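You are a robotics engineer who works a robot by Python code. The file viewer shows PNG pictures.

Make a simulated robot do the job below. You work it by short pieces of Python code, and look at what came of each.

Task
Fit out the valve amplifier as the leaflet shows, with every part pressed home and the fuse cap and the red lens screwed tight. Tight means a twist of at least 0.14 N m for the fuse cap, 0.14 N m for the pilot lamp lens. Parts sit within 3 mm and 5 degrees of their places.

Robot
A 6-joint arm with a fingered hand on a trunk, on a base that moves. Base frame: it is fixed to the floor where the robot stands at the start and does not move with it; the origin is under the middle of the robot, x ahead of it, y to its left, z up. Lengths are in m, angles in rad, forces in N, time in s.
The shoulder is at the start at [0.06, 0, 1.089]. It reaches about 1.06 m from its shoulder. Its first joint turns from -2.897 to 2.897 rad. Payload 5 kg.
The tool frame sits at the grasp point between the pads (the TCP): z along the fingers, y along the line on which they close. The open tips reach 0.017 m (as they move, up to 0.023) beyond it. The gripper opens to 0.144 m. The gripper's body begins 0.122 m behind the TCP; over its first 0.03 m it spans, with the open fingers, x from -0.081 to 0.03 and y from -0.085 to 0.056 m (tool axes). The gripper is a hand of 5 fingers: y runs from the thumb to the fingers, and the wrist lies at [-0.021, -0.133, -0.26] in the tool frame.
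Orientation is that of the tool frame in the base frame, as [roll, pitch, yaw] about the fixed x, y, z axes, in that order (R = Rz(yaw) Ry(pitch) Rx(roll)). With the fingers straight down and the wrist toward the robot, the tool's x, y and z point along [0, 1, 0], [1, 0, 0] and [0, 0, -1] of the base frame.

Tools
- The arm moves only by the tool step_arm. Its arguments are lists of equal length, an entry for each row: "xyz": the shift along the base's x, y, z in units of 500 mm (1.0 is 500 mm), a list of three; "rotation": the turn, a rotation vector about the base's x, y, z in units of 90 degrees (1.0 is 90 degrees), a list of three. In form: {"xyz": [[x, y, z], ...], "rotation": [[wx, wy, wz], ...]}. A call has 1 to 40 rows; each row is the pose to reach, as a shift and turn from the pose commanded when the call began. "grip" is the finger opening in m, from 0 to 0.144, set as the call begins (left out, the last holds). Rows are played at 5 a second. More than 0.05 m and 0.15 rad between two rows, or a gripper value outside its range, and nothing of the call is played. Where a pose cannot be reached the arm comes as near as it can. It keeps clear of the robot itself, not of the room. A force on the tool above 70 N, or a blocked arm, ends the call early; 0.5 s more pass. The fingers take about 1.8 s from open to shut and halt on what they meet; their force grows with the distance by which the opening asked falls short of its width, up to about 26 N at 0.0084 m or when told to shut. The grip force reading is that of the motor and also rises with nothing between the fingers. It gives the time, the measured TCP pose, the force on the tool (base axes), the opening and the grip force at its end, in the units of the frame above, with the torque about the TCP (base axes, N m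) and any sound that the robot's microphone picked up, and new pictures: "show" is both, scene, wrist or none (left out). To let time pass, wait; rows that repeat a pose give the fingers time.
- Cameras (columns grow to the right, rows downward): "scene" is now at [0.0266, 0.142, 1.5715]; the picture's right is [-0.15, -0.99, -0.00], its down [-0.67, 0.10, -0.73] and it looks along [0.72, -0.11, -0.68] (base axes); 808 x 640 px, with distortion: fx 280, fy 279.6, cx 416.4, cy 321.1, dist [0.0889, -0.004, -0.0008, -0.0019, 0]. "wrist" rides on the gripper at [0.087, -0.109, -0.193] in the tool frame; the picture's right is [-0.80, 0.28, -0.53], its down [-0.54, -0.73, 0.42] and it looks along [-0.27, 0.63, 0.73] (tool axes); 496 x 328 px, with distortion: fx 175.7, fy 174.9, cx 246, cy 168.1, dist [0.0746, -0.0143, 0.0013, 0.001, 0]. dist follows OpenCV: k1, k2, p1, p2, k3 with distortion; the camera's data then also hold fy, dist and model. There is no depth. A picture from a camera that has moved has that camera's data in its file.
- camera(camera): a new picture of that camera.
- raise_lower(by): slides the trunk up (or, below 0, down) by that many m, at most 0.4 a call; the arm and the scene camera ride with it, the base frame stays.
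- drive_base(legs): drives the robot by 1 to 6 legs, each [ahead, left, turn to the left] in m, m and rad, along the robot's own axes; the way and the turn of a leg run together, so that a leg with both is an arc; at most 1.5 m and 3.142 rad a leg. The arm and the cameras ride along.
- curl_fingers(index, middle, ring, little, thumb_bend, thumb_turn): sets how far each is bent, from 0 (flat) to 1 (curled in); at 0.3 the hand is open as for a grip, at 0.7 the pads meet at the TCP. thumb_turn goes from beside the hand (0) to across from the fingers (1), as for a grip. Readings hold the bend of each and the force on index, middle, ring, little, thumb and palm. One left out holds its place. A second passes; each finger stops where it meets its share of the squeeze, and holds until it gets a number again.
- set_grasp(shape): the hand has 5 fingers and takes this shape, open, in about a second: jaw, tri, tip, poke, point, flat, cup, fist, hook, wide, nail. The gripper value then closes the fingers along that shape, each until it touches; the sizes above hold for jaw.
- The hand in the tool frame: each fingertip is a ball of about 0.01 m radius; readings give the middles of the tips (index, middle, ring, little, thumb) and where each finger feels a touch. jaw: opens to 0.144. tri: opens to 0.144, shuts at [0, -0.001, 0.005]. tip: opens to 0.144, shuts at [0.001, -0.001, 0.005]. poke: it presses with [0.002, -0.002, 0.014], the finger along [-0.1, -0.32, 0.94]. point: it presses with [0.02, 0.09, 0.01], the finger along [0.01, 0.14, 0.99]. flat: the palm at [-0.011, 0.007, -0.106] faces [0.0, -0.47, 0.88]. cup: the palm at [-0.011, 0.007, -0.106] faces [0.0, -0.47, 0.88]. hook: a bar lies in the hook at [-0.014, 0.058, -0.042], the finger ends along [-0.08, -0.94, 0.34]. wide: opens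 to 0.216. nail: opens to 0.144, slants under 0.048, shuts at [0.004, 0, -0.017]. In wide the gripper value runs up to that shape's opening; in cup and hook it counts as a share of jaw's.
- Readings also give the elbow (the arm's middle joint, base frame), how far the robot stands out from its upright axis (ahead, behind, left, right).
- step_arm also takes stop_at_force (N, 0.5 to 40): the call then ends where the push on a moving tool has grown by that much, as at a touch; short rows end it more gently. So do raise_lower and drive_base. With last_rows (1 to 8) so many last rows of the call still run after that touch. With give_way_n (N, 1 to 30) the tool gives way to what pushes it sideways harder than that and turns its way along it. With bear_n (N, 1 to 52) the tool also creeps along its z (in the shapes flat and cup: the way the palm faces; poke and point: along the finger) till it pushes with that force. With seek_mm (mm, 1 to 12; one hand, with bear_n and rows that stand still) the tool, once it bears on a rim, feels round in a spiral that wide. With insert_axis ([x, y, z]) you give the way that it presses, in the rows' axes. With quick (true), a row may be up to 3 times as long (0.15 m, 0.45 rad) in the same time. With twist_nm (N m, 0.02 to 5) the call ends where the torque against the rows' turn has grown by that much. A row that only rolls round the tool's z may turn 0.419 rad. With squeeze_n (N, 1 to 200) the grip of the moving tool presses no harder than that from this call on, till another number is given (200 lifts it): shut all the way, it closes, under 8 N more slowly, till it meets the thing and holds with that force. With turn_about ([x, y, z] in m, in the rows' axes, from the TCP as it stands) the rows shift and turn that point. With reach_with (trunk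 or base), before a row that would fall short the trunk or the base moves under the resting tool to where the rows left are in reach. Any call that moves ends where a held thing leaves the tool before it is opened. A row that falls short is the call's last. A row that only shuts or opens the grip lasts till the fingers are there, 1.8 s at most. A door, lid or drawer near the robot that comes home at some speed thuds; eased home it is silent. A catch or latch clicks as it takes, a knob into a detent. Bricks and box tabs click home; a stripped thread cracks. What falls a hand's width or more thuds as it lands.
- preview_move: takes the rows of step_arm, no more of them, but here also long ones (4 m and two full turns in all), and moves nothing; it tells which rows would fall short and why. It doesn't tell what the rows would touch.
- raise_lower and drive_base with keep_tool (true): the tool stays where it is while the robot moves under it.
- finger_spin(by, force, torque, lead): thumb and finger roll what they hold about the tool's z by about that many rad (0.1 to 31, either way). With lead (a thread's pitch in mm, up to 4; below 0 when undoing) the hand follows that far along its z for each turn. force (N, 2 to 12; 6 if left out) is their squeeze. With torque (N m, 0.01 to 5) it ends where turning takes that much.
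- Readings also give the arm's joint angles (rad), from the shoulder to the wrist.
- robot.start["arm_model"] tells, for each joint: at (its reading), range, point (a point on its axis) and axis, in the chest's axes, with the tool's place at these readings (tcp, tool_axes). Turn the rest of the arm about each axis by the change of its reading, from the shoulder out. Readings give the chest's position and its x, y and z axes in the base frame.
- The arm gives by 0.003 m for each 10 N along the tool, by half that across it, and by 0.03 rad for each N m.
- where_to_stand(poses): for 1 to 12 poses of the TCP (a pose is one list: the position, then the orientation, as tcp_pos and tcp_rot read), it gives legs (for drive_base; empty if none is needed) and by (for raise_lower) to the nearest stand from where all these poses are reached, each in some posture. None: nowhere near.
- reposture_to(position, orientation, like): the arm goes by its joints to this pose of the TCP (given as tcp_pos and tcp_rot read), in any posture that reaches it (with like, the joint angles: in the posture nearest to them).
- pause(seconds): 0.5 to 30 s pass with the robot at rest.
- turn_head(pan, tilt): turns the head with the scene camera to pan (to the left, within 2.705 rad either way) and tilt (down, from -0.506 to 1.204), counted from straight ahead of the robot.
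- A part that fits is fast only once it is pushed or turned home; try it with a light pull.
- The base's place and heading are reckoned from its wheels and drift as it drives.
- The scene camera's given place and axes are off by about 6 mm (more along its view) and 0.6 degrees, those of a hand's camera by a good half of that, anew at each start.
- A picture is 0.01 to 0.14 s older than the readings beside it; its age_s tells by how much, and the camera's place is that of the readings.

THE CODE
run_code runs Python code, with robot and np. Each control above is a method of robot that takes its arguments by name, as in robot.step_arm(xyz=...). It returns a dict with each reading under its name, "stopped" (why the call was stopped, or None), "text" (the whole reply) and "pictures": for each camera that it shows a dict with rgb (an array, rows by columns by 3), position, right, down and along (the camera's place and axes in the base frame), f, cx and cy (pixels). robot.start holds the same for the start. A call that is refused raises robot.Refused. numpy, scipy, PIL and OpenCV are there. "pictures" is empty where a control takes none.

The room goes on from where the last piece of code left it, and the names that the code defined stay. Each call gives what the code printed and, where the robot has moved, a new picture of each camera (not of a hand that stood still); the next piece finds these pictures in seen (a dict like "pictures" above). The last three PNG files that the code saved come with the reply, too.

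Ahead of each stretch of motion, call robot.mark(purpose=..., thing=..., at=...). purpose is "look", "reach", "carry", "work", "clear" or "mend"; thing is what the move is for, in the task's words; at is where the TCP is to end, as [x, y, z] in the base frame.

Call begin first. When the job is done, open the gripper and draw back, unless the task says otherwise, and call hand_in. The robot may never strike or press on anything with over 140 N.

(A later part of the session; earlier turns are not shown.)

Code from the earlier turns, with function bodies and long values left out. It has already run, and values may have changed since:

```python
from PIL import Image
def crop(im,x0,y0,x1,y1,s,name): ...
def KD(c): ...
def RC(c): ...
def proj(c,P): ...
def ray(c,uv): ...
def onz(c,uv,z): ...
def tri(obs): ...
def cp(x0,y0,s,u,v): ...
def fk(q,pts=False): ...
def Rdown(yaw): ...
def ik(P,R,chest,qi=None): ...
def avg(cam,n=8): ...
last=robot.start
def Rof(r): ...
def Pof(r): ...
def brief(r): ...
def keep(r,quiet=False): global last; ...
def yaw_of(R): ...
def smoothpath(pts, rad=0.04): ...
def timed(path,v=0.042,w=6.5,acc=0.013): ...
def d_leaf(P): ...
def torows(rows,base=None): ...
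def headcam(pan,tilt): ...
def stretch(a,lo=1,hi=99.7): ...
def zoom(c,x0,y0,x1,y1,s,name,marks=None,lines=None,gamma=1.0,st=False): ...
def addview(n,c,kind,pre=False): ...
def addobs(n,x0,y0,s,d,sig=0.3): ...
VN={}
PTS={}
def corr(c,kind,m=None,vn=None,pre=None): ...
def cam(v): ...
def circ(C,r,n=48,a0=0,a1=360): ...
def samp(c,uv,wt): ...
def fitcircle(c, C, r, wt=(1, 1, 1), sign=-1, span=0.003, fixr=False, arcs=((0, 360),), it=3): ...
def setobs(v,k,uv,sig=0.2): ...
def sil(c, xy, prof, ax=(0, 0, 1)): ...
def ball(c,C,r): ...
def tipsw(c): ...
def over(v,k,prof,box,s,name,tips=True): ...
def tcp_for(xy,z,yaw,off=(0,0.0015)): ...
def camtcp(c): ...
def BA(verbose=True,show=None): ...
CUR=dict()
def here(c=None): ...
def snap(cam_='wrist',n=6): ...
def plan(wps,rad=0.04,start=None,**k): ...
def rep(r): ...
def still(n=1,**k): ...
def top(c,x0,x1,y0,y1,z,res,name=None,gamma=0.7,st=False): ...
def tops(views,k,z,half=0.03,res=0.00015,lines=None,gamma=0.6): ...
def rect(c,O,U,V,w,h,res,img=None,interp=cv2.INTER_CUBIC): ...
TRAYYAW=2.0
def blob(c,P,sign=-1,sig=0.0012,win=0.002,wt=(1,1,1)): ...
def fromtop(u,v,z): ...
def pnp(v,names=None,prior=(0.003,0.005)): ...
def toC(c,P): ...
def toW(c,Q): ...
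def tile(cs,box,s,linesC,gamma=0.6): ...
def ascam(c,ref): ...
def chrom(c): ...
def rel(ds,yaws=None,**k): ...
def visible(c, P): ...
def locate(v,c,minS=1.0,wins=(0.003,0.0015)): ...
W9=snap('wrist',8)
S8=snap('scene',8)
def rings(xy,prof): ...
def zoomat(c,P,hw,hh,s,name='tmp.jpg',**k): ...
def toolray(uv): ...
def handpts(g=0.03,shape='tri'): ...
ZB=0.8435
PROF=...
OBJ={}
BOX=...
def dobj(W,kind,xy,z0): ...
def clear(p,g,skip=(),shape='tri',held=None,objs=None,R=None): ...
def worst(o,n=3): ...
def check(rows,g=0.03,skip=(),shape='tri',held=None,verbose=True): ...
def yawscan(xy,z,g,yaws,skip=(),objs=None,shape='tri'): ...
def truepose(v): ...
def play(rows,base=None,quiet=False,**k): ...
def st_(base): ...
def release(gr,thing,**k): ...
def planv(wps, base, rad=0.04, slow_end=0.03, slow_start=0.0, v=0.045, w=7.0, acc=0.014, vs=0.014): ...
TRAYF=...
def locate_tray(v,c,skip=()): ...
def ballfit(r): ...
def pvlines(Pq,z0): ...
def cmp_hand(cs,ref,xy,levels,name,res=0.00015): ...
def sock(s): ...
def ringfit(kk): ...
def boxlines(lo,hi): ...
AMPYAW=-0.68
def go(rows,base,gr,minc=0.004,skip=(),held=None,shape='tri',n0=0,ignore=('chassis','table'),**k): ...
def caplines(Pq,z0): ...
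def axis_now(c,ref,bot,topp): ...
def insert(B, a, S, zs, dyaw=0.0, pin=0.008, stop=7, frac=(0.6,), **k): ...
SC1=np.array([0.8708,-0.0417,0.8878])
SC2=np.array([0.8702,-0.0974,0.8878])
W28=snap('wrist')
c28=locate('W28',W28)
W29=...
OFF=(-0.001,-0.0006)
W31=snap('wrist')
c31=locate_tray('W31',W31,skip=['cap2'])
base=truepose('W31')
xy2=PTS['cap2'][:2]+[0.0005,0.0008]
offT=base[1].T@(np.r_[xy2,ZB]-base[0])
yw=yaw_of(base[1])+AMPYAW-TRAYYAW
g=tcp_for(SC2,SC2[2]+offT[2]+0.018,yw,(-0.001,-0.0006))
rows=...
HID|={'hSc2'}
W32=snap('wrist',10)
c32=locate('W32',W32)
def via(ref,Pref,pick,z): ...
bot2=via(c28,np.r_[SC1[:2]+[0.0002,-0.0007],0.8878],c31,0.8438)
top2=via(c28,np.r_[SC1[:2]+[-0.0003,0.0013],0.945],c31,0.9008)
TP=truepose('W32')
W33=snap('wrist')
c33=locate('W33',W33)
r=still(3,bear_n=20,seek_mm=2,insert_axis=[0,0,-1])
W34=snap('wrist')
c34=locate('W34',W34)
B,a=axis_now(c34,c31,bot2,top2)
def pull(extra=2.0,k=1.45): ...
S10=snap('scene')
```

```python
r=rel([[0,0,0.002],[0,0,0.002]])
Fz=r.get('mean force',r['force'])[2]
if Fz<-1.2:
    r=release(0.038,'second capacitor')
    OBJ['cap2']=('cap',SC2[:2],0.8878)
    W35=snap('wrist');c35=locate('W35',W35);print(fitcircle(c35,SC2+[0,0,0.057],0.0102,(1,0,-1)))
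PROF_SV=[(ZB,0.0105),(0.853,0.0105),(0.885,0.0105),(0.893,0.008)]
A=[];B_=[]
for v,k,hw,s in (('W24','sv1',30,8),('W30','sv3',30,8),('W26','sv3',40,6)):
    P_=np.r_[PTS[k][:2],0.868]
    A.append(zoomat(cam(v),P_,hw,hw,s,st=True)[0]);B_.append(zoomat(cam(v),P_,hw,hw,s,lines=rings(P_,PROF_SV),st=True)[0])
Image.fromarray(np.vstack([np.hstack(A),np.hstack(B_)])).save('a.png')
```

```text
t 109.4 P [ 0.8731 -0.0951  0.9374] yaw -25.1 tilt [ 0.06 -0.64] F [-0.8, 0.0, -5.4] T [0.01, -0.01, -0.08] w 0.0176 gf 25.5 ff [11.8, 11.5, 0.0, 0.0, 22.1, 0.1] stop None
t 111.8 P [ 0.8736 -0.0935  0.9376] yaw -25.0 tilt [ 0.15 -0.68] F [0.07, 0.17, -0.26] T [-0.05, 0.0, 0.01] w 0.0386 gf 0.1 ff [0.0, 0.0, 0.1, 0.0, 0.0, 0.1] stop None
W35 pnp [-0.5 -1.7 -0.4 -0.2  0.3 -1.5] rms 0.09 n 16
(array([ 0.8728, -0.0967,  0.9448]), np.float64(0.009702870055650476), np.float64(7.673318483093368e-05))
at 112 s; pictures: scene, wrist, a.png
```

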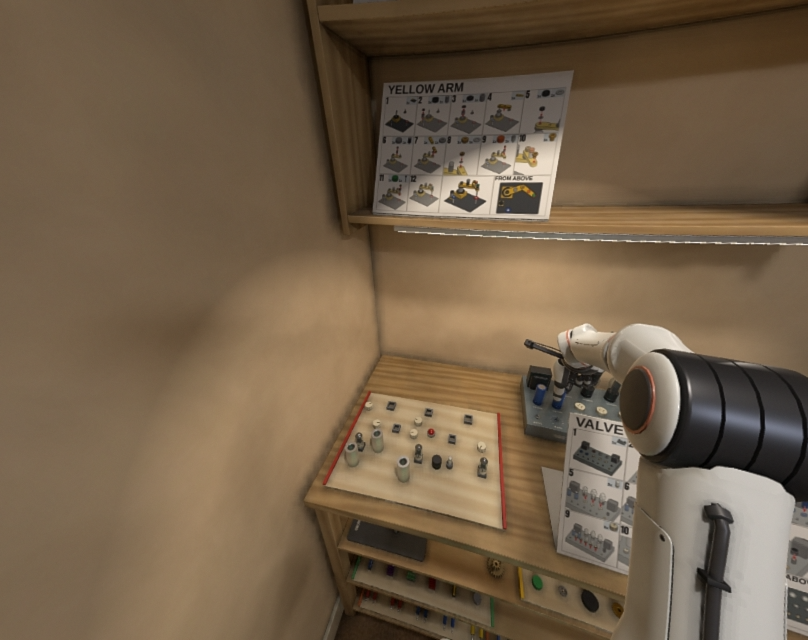

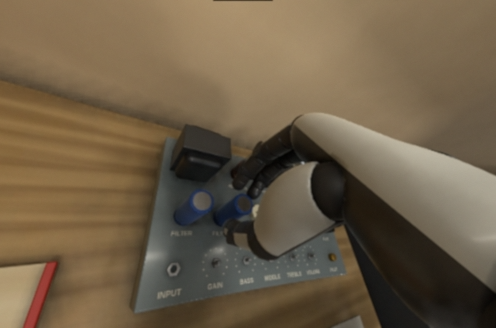

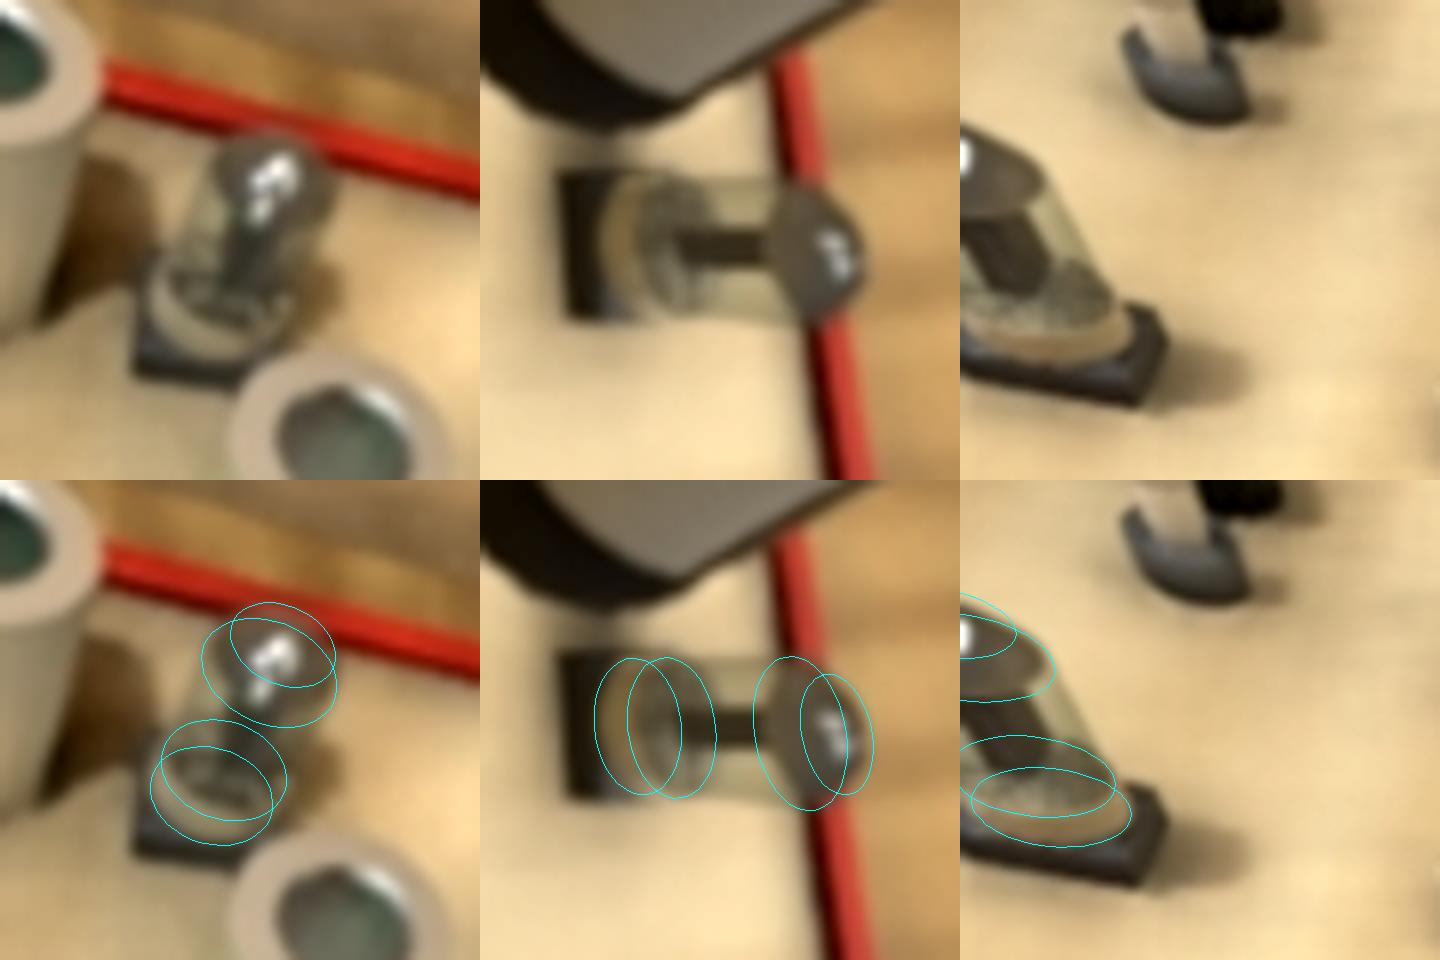

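```python
for c_ in (c32,c33,c34,c35): print(fitcircle(c_,SC1+[0,0,0.057],0.0102,(1,0,-1)))
for wt in((1,0,-1),(1,0.5,-1),(1,0,-0.6)): print(fitcircle(c35,SC2+[0.001,0,0.057],0.0102,wt))
Image.fromarray(np.vstack([np.hstack([tops([c_],S_,z,res=0.00012,lines=[circ(S_,0.013)]) for c_,S_ in((c35,SC1),(c34,SC2),(c35,SC2))]) for z in(0.8878,0.945)])).save('a.png')
S10=snap('scene');cs=corr(S10,'s',None,VN['S4'])
zoom(cs,525,370,580,420,18,'c.png',st=True,lines=[circ(S_+[0,0,z],0.013) for S_ in(SC1,SC2) for z in(0,0.057)])
```

```text
(array([ 0.8716, -0.0417,  0.9448]), np.float64(0.010353245442917016), np.float64(3.243393430748744e-05))
(array([ 0.8713, -0.0415,  0.9448]), np.float64(0.01032167389084434), np.float64(8.264100143501335e-05))
(array([ 0.8716, -0.0415,  0.9448]), np.float64(0.01032925499161428), np.float64(6.074977701340267e-05))
(array([ 0.8716, -0.0415,  0.9448]), np.float64(0.010297276290171782), np.float64(4.810079439218905e-05))
(array([ 0.8728, -0.0967,  0.9448]), np.float64(0.009703017011403836), np.float64(7.635833499578138e-05))
(array([ 0.8728, -0.0967,  0.9448]), np.float64(0.009938682810946472), np.float64(7.969076919294419e-05))
(array([ 0.8728, -0.0967,  0.9448]), np.float64(0.009987667171370408), np.float64(7.763765602338945e-05))
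at 112 s; pictures: a.png, c.png
```

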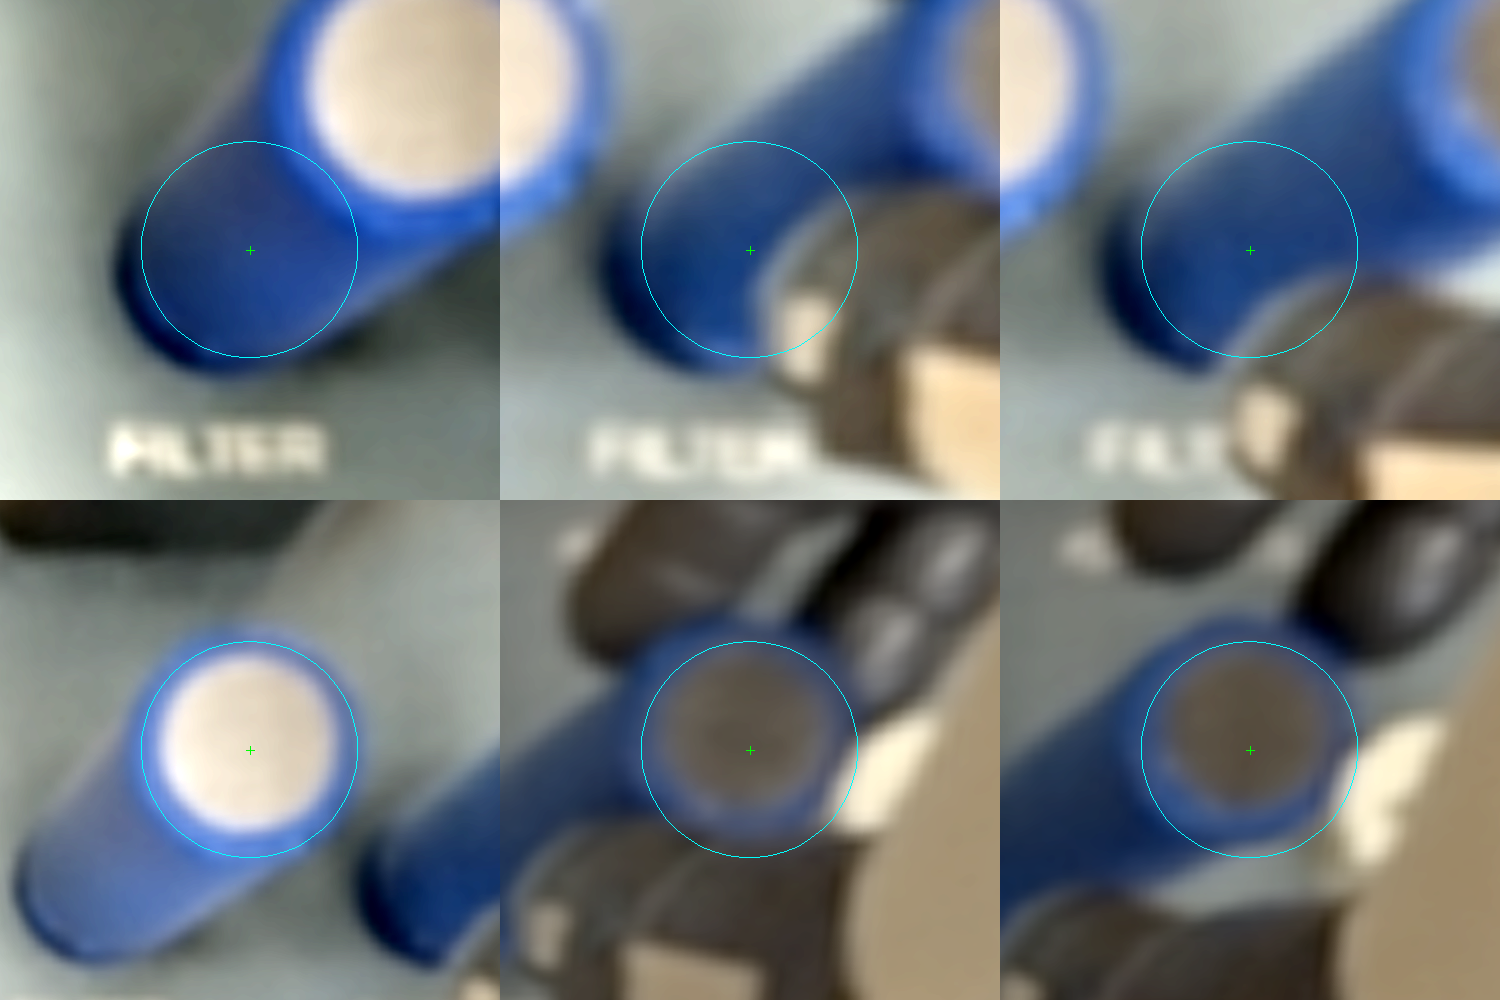

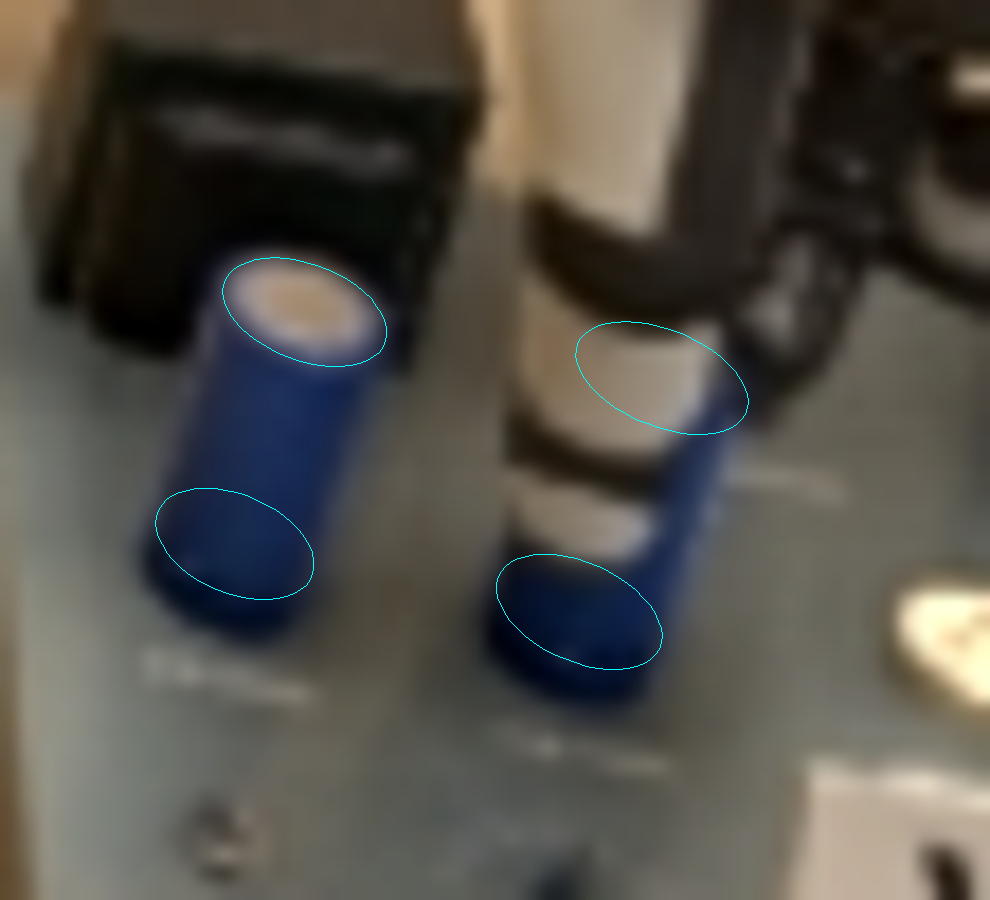

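```python
PROF['sv']=[(0,.0115),(.006,.0115),(.007,.0105),(.042,.0105),(.049,.007),(.052,.002)]
BOX.update(T1=((0.931,-0.080,0.87),(0.969,-0.016,0.948)),T1b=((0.921,-0.074,0.87),(0.98,-0.022,0.939)),T2=((0.928,-0.373,0.87),(0.966,-0.309,0.948)),T2b=((0.918,-0.367,0.87),(0.977,-0.315,0.939)))
SS=[None]+[np.r_[(PTS['hSs%d_1'%i]+PTS['hSs%d_2'%i])[:2]/2*0.5+PTS['Ss%d'%i][:2]*0.5,0.8882] for i in(1,2,3)];print(SS)
for i in (1,2,3):
    v=[fitcircle(cam(vv),PTS['Ss%d'%i],0.014,(1,1,1)) for vv in('W5','W13','W20','W23')];print(i,[(x[0][:2],round(x[1],4)) for x in v])
ys=(-90,-75,-60,-45,-30,-15,0,15,30,45,60)
for i in (1,2,3):
    print('Ss',i);yawscan(SS[i],0.925,0.032,ys)
print('sv1');yawscan(PTS['sv1'],0.880,0.034,(15,30,40,50,60,70,80),skip=['sv1'])
print('sv2');yawscan(PTS['sv2'],0.880,0.034,(-90,-75,-60,-45,-30,0,30),skip=['sv2'])
print('sv3');yawscan(PTS['sv3'],0.880,0.034,(-90,-75,-60,-45,-30,0,30),skip=['sv3'])
```

```text
[None, array([ 0.8793, -0.1636,  0.8882]), array([ 0.8786, -0.2216,  0.8882]), array([ 0.878 , -0.2796,  0.8882])]
1 [(array([ 0.8798, -0.1634]), np.float64(0.0135)), (array([ 0.8798, -0.1636]), np.float64(0.0134)), (array([ 0.8798, -0.1637]), np.float64(0.0134)), (array([ 0.8797, -0.1637]), np.float64(0.0135))]
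2 [(array([ 0.879 , -0.2213]), np.float64(0.0135)), (array([ 0.8791, -0.2216]), np.float64(0.0135)), (array([ 0.8791, -0.2217]), np.float64(0.0135)), (array([ 0.8791, -0.2217]), np.float64(0.0135))]
3 [(array([ 0.8785, -0.2796]), np.float64(0.0136)), (array([ 0.8784, -0.2796]), np.float64(0.0135)), (array([ 0.8784, -0.2798]), np.float64(0.0136)), (array([ 0.8784, -0.2798]), np.float64(0.0135))]
Ss 1
  yaw -90 [('cap2', -1), ('pv2', 25), ('chassis', 33)] ik 0.000 [ 1.09 -1.12  1.49  1.33]
  yaw -75 [('cap2', -1), ('pv2', 14), ('chassis', 33)] ik 0.000 [ 1.27 -1.06  1.21  1.27]
  yaw -60 [('pv2', 4), ('cap2', 5), ('chassis', 33)] ik 0.000 [ 1.41 -0.99  0.95  1.15]
  yaw -45 [('pv2', -3), ('cap2', 15), ('chassis', 33)] ik 0.000 [ 1.5  -0.86  0.71  0.94]
  yaw -30 [('pv2', -1), ('rect', 22), ('cap2', 25)] ik 0.000 [ 1.55 -0.59  0.51  0.56]
  yaw -15 [('pv2', -3), ('rect', 10), ('chassis', 33)] ik 0.000 [ 1.55 -0.12  0.44 -0.1 ]
  yaw 0 [('pv2', 1), ('rect', 2), ('chassis', 33)] ik 0.000 [ 1.5   0.3   0.53 -0.78]
  yaw 15 [('rect', 1), ('pv2', 9), ('cap2', 33)] ik 0.000 [ 1.41  0.45  0.73 -1.25]
  yaw 30 [('rect', 1), ('pv2', 6), ('cap2', 25)] ik 0.000 [ 1.28  0.44  0.97 -1.58]
  yaw 45 [('pv2', 0), ('rect', 1), ('cap2', 15)] ik 0.000 [ 1.09  0.35  1.24 -1.85]
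  yaw 60 [('cap2', 3), ('pv2', 4), ('rect', 9)] ik 0.000 [ 0.85  0.22  1.55 -2.1 ]
Ss 2
  yaw -90 [('pv1', 25), ('chassis', 33), ('pv2', 39)] ik 0.000 [ 1.06 -1.1   1.44  1.27]
  yaw -75 [('pv1', 14), ('chassis', 33), ('T2', 38)] ik 0.000 [ 1.24 -1.04  1.16  1.2 ]
  yaw -60 [('pv1', 5), ('chassis', 33), ('pv2', 33)] ik 0.000 [ 1.37 -0.95  0.9   1.07]
  yaw -45 [('pv1', 1), ('pv2', 22), ('chassis', 33)] ik 0.000 [ 1.46 -0.79  0.67  0.82]
  yaw -30 [('pv1', 4), ('pv2', 11), ('chassis', 33)] ik 0.000 [ 1.49 -0.46  0.5   0.36]
  yaw -15 [('pv2', 1), ('pv1', 1), ('chassis', 33)] ik 0.000 [ 1.48  0.01  0.47 -0.31]
  yaw 0 [('pv2', -7), ('pv1', 7), ('chassis', 33)] ik 0.000 [ 1.42  0.34  0.6  -0.92]
  yaw 15 [('pv2', -4), ('pv1', 16), ('chassis', 33)] ik 0.000 [ 1.31  0.43  0.82 -1.33]
  yaw 30 [('pv2', -7), ('pv1', 6), ('chassis', 33)] ik 0.000 [ 1.15  0.4   1.08 -1.64]
  yaw 45 [('pv2', -2), ('pv1', 3), ('chassis', 33)] ik 0.000 [ 0.93  0.29  1.37 -1.9 ]
  yaw 60 [('pv2', 6), ('pv1', 9), ('chassis', 33)] ik 0.000 [ 0.6   0.13  1.72 -2.16]
Ss 3
  yaw -90 [('T2b', 16), ('T2', 25), ('chassis', 33)] ik 0.000 [ 1.   -1.09  1.4   1.21]
  yaw -75 [('T2b', 6), ('T2', 14), ('chassis', 33)] ik 0.000 [ 1.18 -1.01  1.12  1.13]
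  yaw -60 [('T2b', -1), ('T2', 5), ('pv1', 27)] ik 0.000 [ 1.31 -0.9   0.86  0.97]
  yaw -45 [('T2', -1), ('T2b', 3), ('pv1', 16)] ik 0.000 [ 1.39 -0.7   0.64  0.67]
  yaw -30 [('T2b', -1), ('pv1', 4), ('T2', 5)] ik 0.000 [ 1.41 -0.33  0.51  0.16]
  yaw -15 [('pv1', -5), ('T2', 0), ('T2b', 2)] ik 0.000 [ 1.38  0.1   0.53 -0.49]
  yaw 0 [('pv1', -9), ('T2', 6), ('T2b', 11)] ik 0.000 [ 1.3   0.35  0.69 -1.02]
  yaw 15 [('pv1', -6), ('T2', 17), ('T2b', 22)] ik 0.000 [ 1.17  0.39  0.93 -1.4 ]
  yaw 30 [('pv1', -8), ('pv2', 26), ('T2', 26)] ik 0.000 [ 0.97  0.34  1.2  -1.69]
  yaw 45 [('pv1', -1), ('T2', 28), ('pv2', 28)] ik 0.000 [ 0.68  0.21  1.53 -1.95]
  yaw 60 [('pv1', 9), ('pv2', 26), ('T2', 32)] ik 0.010 [ 0.21  0.02  1.94 -2.21]
sv1
  yaw 15 [('sh1', -12), ('lwall', 12), ('sh2', 20)] ik 0.000 [ 1.88 -1.1   0.54  1.32]
  yaw 30 [('sh1', -9), ('sh2', 22), ('table', 31)] ik 0.000 [ 1.92 -0.91  0.31  1.  ]
  yaw 40 [('sh1', -2), ('sh2', 17), ('table', 31)] ik 0.000 [ 1.92 -0.45  0.2   0.44]
  yaw 50 [('sh1', 4), ('sh2', 11), ('rim', 30)] ik 0.000 [ 1.91  0.33  0.2  -0.51]
  yaw 60 [('sh2', 4), ('sh1', 10), ('lwall', 27)] ik 0.000 [ 1.88  0.7   0.32 -1.11]
  yaw 70 [('sh2', -3), ('sh1', 14), ('lwall', 25)] ik 0.000 [ 1.83  0.78  0.47 -1.42]
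  yaw 80 [('sh2', -9), ('sh1', 16), ('lwall', 25)] ik 0.000 [ 1.77  0.75  0.63 -1.63]
sv2
  yaw -90 [('fcap', 9), ('sh3', 24), ('table', 31)] ik 0.000 [ 1.57 -0.97  1.74  2.  ]
  yaw -75 [('fcap', 7), ('sh3', 13), ('table', 31)] ik 0.000 [ 1.69 -1.02  1.57  1.93]
  yaw -60 [('sh3', 3), ('fcap', 7), ('table', 31)] ik 0.000 [ 1.82 -1.06  1.38  1.87]
  yaw -45 [('sh3', -6), ('fcap', 10), ('table', 31)] ik 0.000 [ 1.94 -1.11  1.18  1.81]
  yaw -30 [('sh3', -9), ('fcap', 15), ('table', 31)] ik 0.000 [ 2.06 -1.17  0.97  1.75]
  yaw 0 [('sh3', -1), ('fcap', 29), ('table', 31)] ik 0.000 [ 2.23 -1.29  0.52  1.6 ]
  yaw 30 [('sh3', 20), ('fcap', 23), ('table', 31)] ik 0.000 [ 2.27 -0.35  0.06  0.34]
sv3
  yaw -90 [('table', 31), ('fuse', 38), ('k5', 51)] ik 0.000 [ 1.96 -1.    1.45  2.02]
  yaw -75 [('table', 31), ('fuse', 40), ('k5', 44)] ik 0.000 [ 2.07 -1.07  1.28  1.95]
  yaw -60 [('table', 31), ('k5', 38), ('fuse', 45)] ik 0.000 [ 2.18 -1.14  1.1   1.89]
  yaw -45 [('table', 31), ('k5', 33), ('fuse', 53)] ik 0.000 [ 2.29 -1.22  0.9   1.83]
  yaw -30 [('k5', 30), ('table', 31), ('fuse', 61)] ik 0.000 [ 2.38 -1.3   0.69  1.77]
  yaw 0 [('table', 31), ('k5', 32), ('fuse', 65)] ik 0.000 [ 2.47 -1.47  0.21  1.6 ]
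  yaw 30 [('k5', 30), ('table', 31), ('fuse', 50)] ik 0.000 [ 2.43  1.27  0.3  -1.77]
at 112 s; pictures: none, as the robot has not moved
```

```python
def handov(c,P_,R_,g,shape='tri',nmax=52):
    H=handpts(g,shape)[:nmax];return [ball(c,R_@h[:3]+P_,h[3]) for h in H]
Pq,Rq=camtcp(W9)
cs=corr(S8,'s',None,VN['S4'])
zoom(cs,545,325,615,395,14,'a.png',lines=handov(cs,Pq,Rq,0.021,nmax=50),gamma=0.7)
c_=corr(W29,'w');zoom(c_,210,100,360,270,7,'b.png',lines=handov(c_,W29['P'],W29['R'],0.041,nmax=50),gamma=0.7)
cs=corr(S10,'s',None,VN['S4']);zoom(cs,535,335,615,410,13,'c.png',lines=handov(cs,W35['P'],W35['R'],0.0386,nmax=50),gamma=0.7)
```

```text
at 112 s; pictures: a.png, b.png, c.png
```

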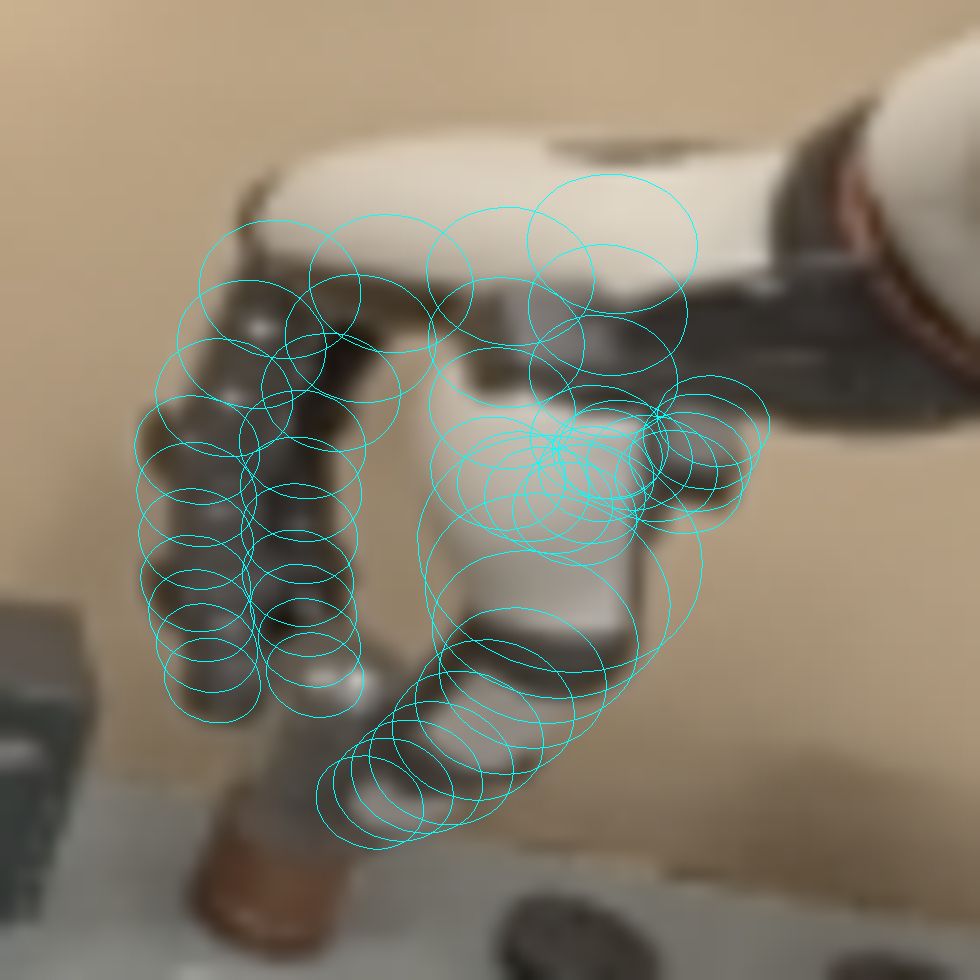

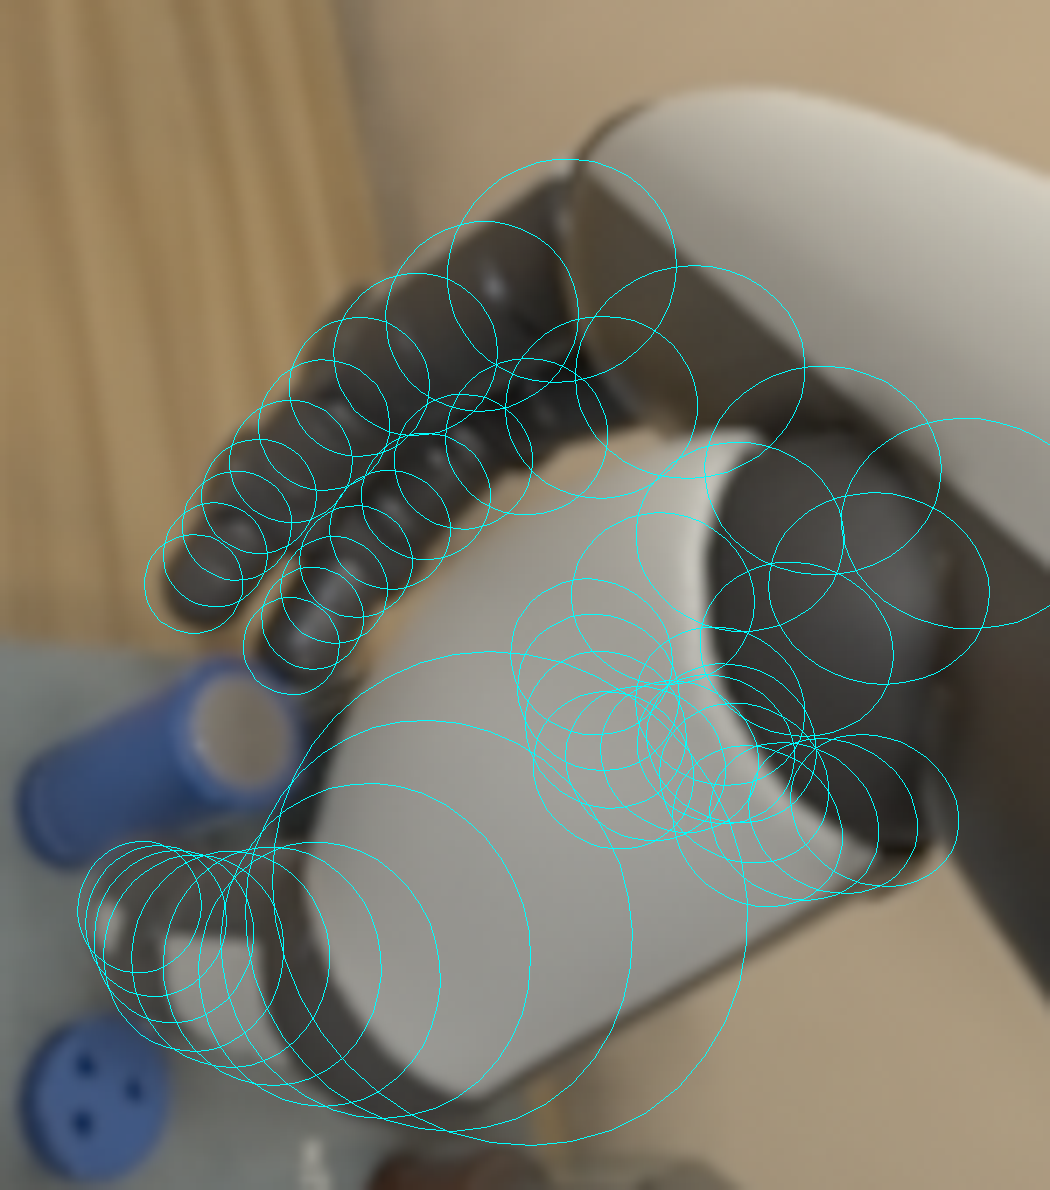

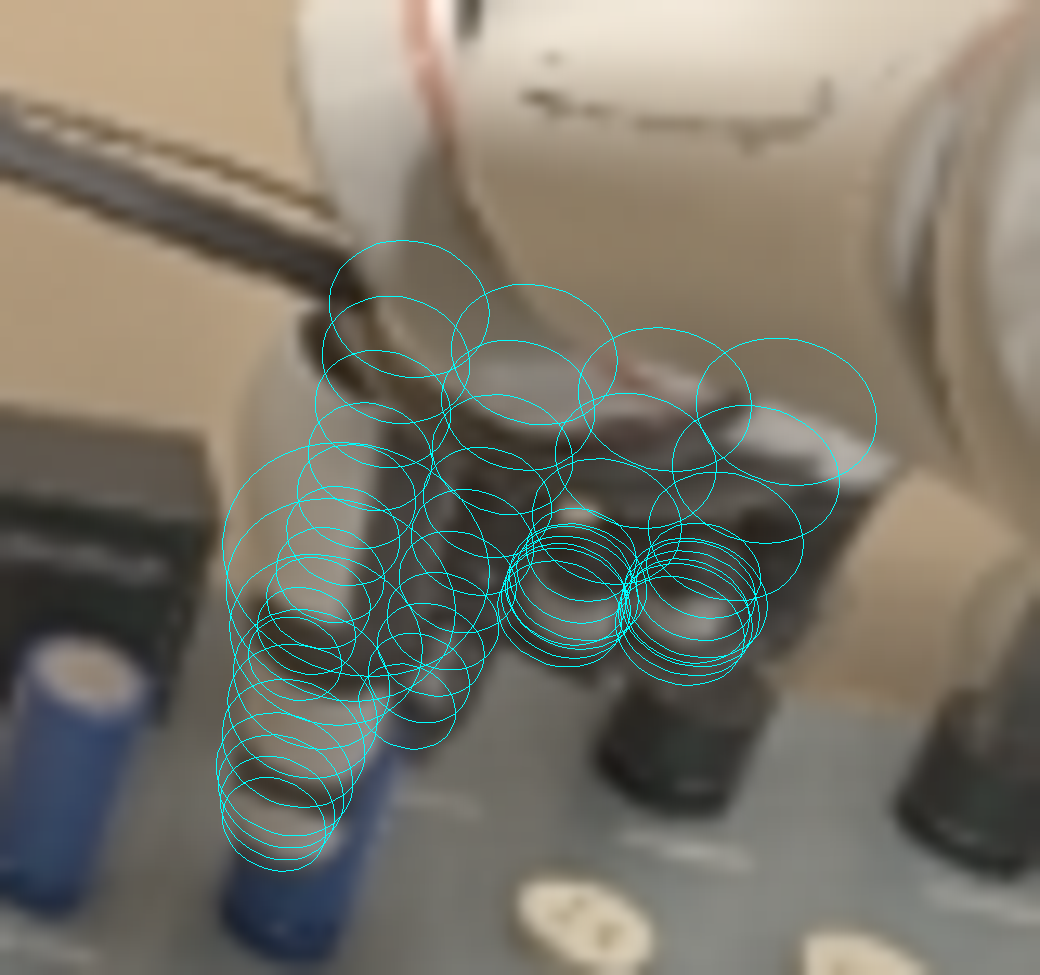

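```python
SS=[None,np.array([0.8797,-0.1636,0.8882]),np.array([0.879,-0.2216,0.8882]),np.array([0.8784,-0.2797,0.8882])]
def scan2(xy,z,g,yaws,skip=(),objs=None,shape='tri'):
    print('  ',[(y,)+worst({k:v for k,v in clear(np.r_[xy[:2],z,y],g,skip,shape,objs=objs).items() if k not in('chassis','table')},1)[0] for y in yaws])
def withsv(*ii):
    O=dict(OBJ)
    for i in ii: O['s%d'%i]=('sv',SS[i][:2],0.8882)
    return O
print('Ss1 alone');scan2(SS[1],0.9277,0.025,(48,52,55,58,62,66,-55,-60,-65,-70,-80,-90))
print('Ss2 alone');scan2(SS[2],0.9277,0.025,(48,52,55,58,62,66))
print('Ss2 with 1');scan2(SS[2],0.9277,0.025,(-50,-55,-60,-65,-70,-80,-90,52,56,60),objs=withsv(1))
print('Ss3 with 2');scan2(SS[3],0.9277,0.025,(-60,-70,-75,-80,-90,-100),objs=withsv(2))
print('sv1');scan2(PTS['sv1'],0.883,0.028,(45,50,53,56,60,63,66),skip=['sv1'])
print('sv2');scan2(PTS['sv2'],0.883,0.028,(-55,-60,-65,-70,-80,-90),skip=['sv2'])
print('sv3');scan2(PTS['sv3'],0.883,0.028,(-60,-70,-80,-90),skip=['sv3'])
```

```text
Ss1 alone
   [(48, 'pv2', 2), (52, 'pv2', 2), (55, 'pv2', 3), (58, 'pv2', 5), (62, 'cap2', 4), (66, 'cap2', 2), (-55, 'pv2', 2), (-60, 'pv2', 5), (-65, 'cap2', 5), (-70, 'cap2', 3), (-80, 'cap2', 2), (-90, 'cap2', 2)]
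Ss2 alone
   [(48, 'pv2', 1), (52, 'pv2', 3), (55, 'pv2', 4), (58, 'pv2', 6), (62, 'pv2', 8), (66, 'pv2', 11)]
Ss2 with 1
   [(-50, 'pv1', 3), (-55, 'pv1', 4), (-60, 'pv1', 6), (-65, 'pv1', 9), (-70, 's1', 9), (-80, 's1', 6), (-90, 's1', 4), (52, 'pv2', 3), (56, 's1', 3), (60, 's1', 2)]
Ss3 with 2
   [(-60, 'T2b', 2), (-70, 'T2b', 4), (-75, 'T2b', 6), (-80, 's2', 6), (-90, 's2', 4), (-100, 's2', 5)]
sv1
   [(45, 'sh1', 1), (50, 'sh1', 4), (53, 'sh1', 5), (56, 'sh2', 7), (60, 'sh2', 4), (63, 'sh2', 3), (66, 'sh2', 1)]
sv2
   [(-55, 'sh3', 1), (-60, 'sh3', 4), (-65, 'sh3', 7), (-70, 'sh3', 11), (-80, 'fcap', 12), (-90, 'fcap', 14)]
sv3
   [(-60, 'k5', 40), (-70, 'k5', 43), (-80, 'fuse', 43), (-90, 'fuse', 42)]
at 112 s; pictures: none, as the robot has not moved
```

```python
base=truepose('W35')
g1=tcp_for(PTS['sv1'],0.883,59.5,OFF);g=g1+[0,0,0.04,0]
rows=planv([np.r_[base[0][:2],1.02,-25],(0.76,0.14,1.02,22),np.r_[g[:2],0.985,59.5],g],base,rad=[0.035,0.1,0.045],slow_end=0.005)
robot.mark(purpose='reach',thing='first small valve',at=g1[:3].tolist())
r=go(rows,base,0.038,grip=0.038)
TRAYF.pop('cap2')
W36=snap('wrist');c=locate_tray('W36',W36)
P_,R_=truepose('W36');print('true',P_,'part in tool',R_.T@(np.r_[PTS['sv1'][:2],P_[2]]-P_))
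def svlines(Pq,z0): return [circ([Pq[0],Pq[1],z0+z],r_) for z,r_ in((0,.0115),(0.0415,.0105))]
zoom(c,120,120,300,300,6,'b.png',lines=svlines(PTS['sv1'],ZB)+[circ(PTS[k],r_) for k in('sh1','sh2') for r_ in(0.01,0.018)],st=True)
cmp_hand([W36],c,PTS['sv1'][:2],[(ZB,.0115),(0.8876,.0105)],'a.png',res=0.00012)
```

```text
rows 21 ikerr 0.0000 [('cap2', 5, 0), ('rect', 16, 0), ('T1', 16, 0), ('T1b', 17, 0), ('sh2', 18, 20)] min|q6| 0.39 dq [0.07 0.07 0.   0.07 0.11 0.07 0.15] qend [-0.73  0.37  0.    1.86  0.49  0.39 -0.91]
t 116.8 P [0.6034 0.4687 0.925 ] yaw 59.4 tilt [0.09 0.05] F [0.9, 0.2, -0.7] T [-0.01, 0.04, 0.01] w 0.0386 gf 0.0 ff [0.0, 0.0, 0.0, 0.1, 0.0, 0.0] stop None
   aim [ 0.6034  0.4686  0.923  59.5   ] err [0.  0.1 2. ]
W36 pnp [-0.5  0.5 -0.7  0.5  0.5 -0. ] rms 0.02 n 1 ['k3']
true [0.6029 0.4692 0.9243] part in tool [-0.0017 -0.0009 -0.    ]
at 117 s; pictures: scene, wrist, b.png, a.png
```

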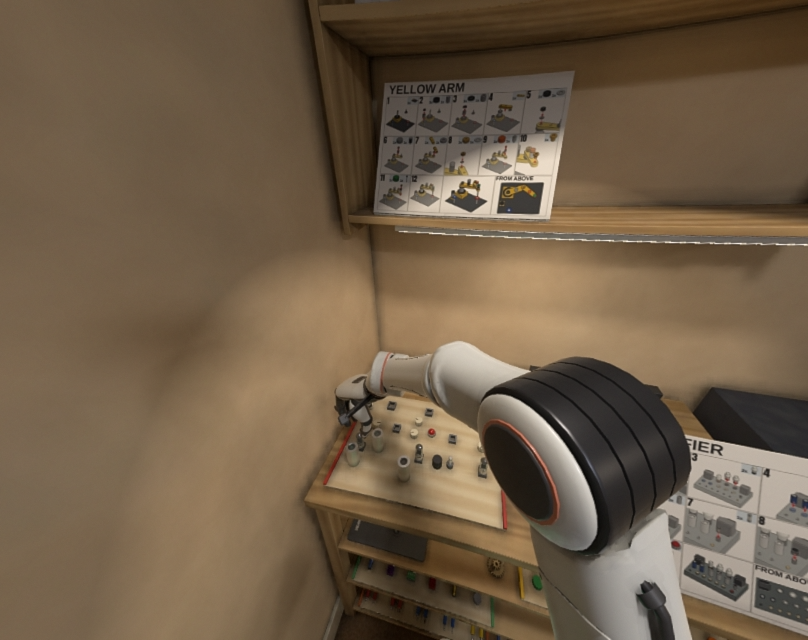

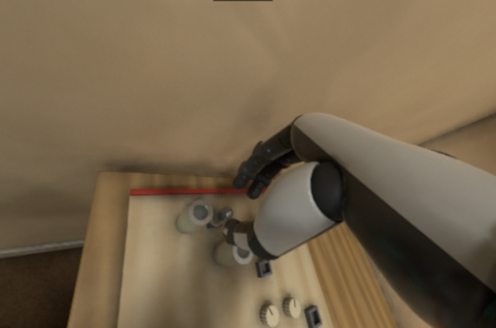

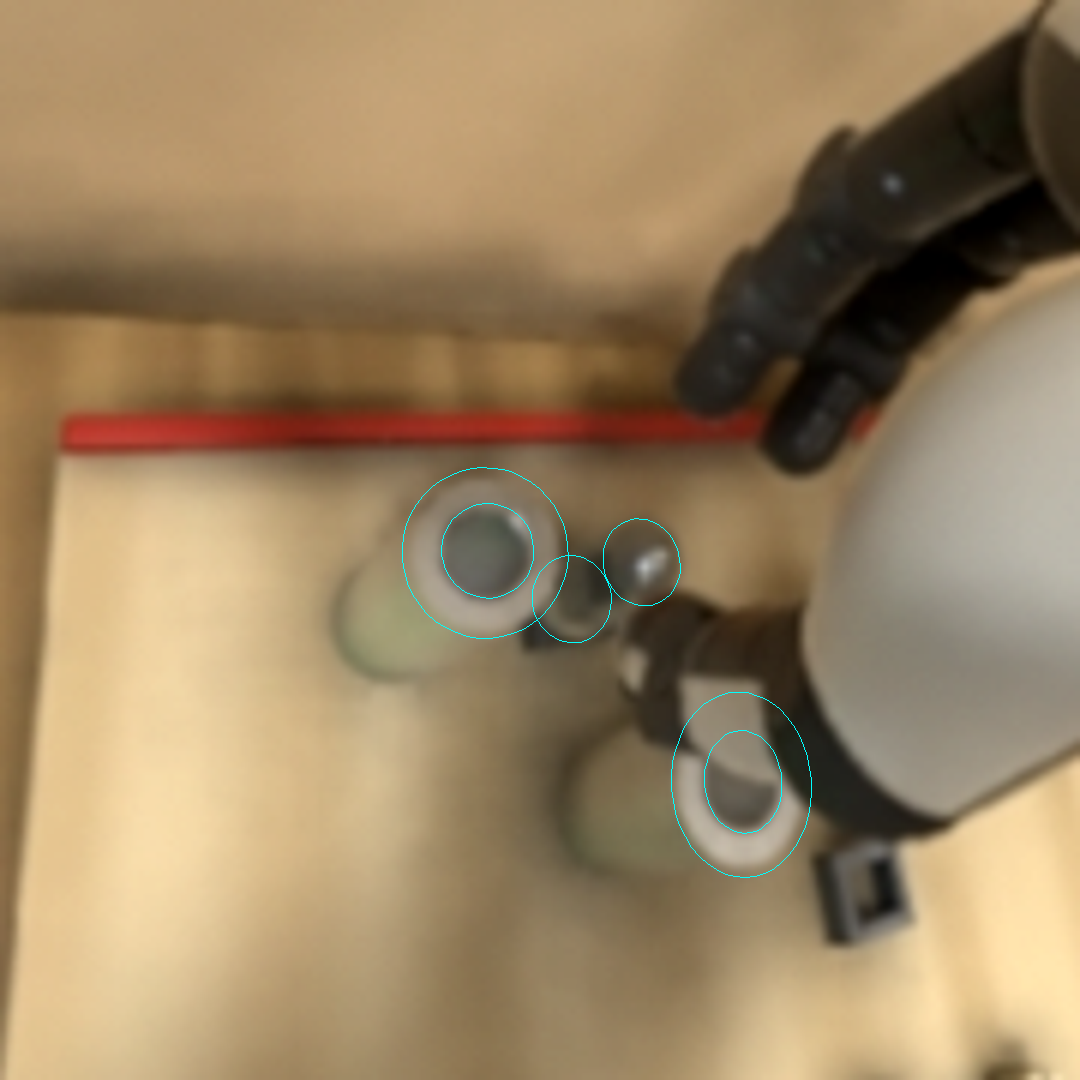

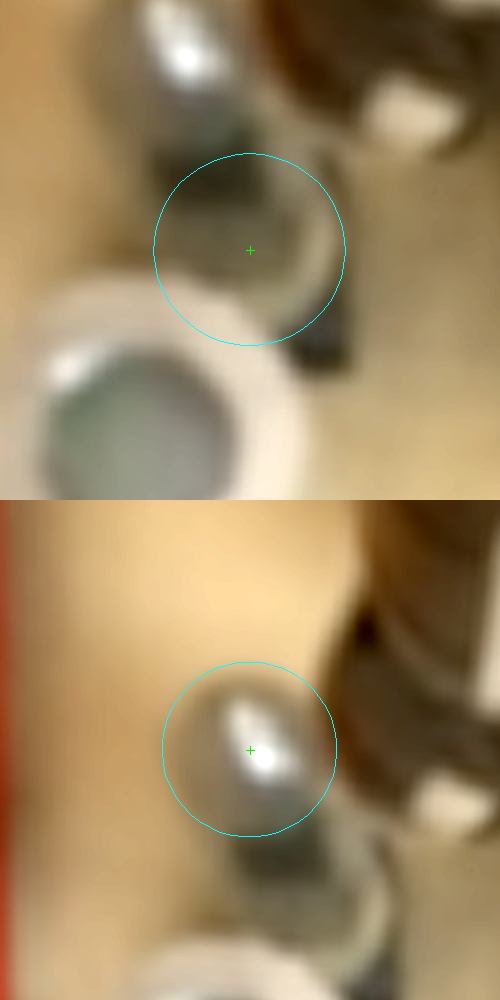

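```python
PROF['sh']=[(0,.018),(.064,.018)]
base=truepose('W36');g=tcp_for(PTS['sv1'],0.882,59.5,(-0.001,-0.0004))
rows=planv([g],base,slow_end=0.05,vs=0.008)
r=go(rows,base,0.029,minc=0.002,skip=['sv1'],grip=0.029,stop_at_force=3)
W37=snap('wrist');c=locate_tray('W37',W37)
P_,R_=truepose('W37');print('true',P_,'part in tool',R_.T@(np.r_[PTS['sv1'][:2],P_[2]]-P_))
cmp_hand([W37],c,PTS['sv1'][:2],[(ZB,.011),(0.885,.0105)],'a.png',res=0.00012)
```

```text
rows 6 ikerr 0.0000 [('sh2', 6, 5), ('sh1', 8, 2), ('lwall', 27, 0), ('rim', 32, 5), ('table', 33, 5)] min|q6| 0.32 dq [0.   0.01 0.   0.01 0.04 0.02 0.03] qend [-0.72  0.44  0.    1.88  0.68  0.32 -1.07]
t 119.0 P [0.6039 0.4666 0.883 ] yaw 59.5 tilt [-0.25 -0.04] F [-0.6, 0.9, 0.7] T [-0.03, -0.02, 0.02] w 0.0273 gf 0.0 ff [0.0, 0.0, 0.0, 0.0, 0.1, 0.1] stop None
   aim [ 0.6033  0.4685  0.882  59.5   ] err [ 0.6 -1.8  1. ]
W37 pnp [-0.8  0.3 -1.1  0.6  0.6 -0.3] rms 0.03 n 1 ['k3']
true [0.6031 0.467  0.8819] part in tool [-0.0004  0.001  -0.    ]
at 119 s; pictures: scene, wrist, a.png
```

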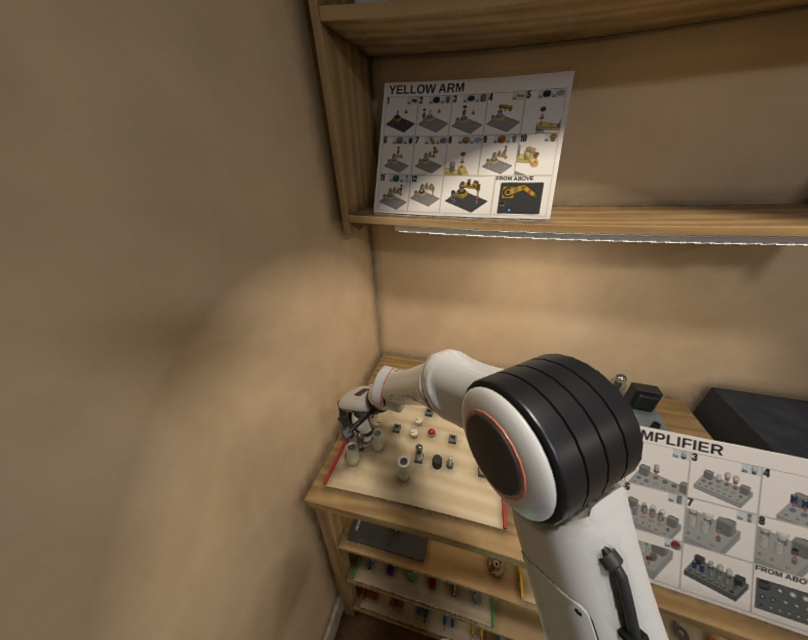

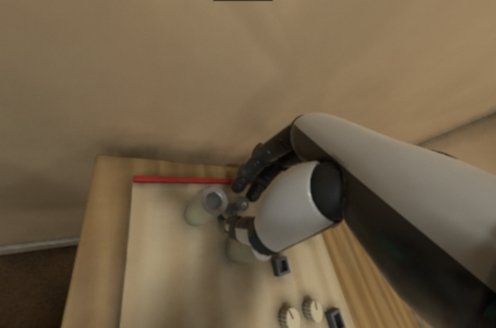

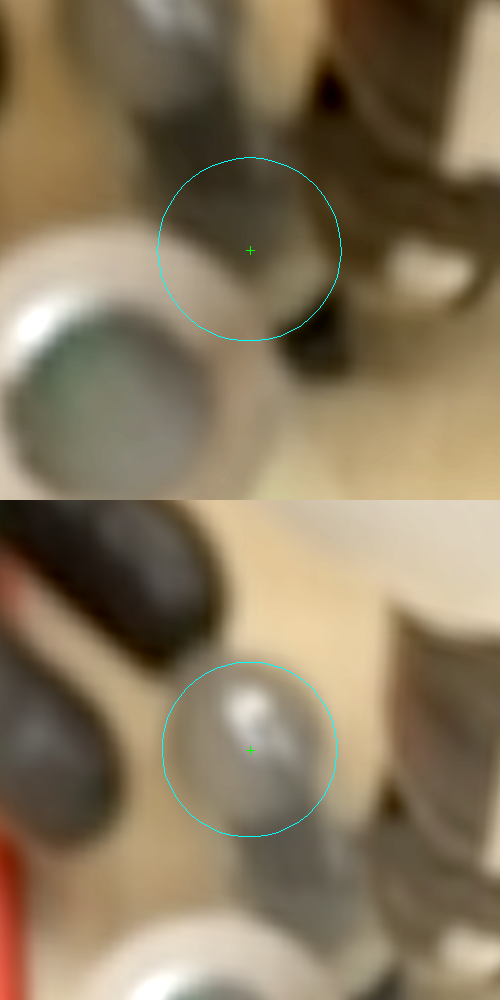

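```python
d=R_@np.array([0.0005,0.0013,0]);d[2]=0
r=rel([d]*6,grip=0.0);print(r['fingertips'],ballfit(r),r.get('touch'))
W38=snap('wrist');c38=locate_tray('W38',W38)
base=truepose('W38');xy=PTS['sv1'][:2].copy();offT=base[1].T@(np.r_[xy,ZB]-base[0]);print(offT,yaw_of(base[1]))
cmp_hand([W38],c38,xy,[(ZB,.011),(0.8865,.0105)],'a.png',res=0.00012)
```

```text
t 120.7 P [0.6041 0.4692 0.884 ] yaw 59.5 tilt [-0.14  0.06] F [-0.03, -0.01, 0.15] T [-0.02, 0.0, 0.02] w 0.0122 gf 20.8 ff [9.0, 8.3, 0.0, 0.0, 17.7, 0.0] stop None
[[0.0123, 0.0155, 0.0046], [-0.0132, 0.0168, 0.0053], [-0.035, -0.0101, -0.0876], [-0.0512, -0.0102, -0.0957], [-0.0003, -0.0142, 0.0039]] [-0.0011  0.0037  0.0179] [[0.0075, 0.01, 0.0045], [-0.0083, 0.012, 0.0048], None, None, [0.0001, -0.0061, 0.0043]]
[-0.0008 -0.0015  0.0405] 59.48630067725649
at 121 s; pictures: scene, wrist, a.png
```

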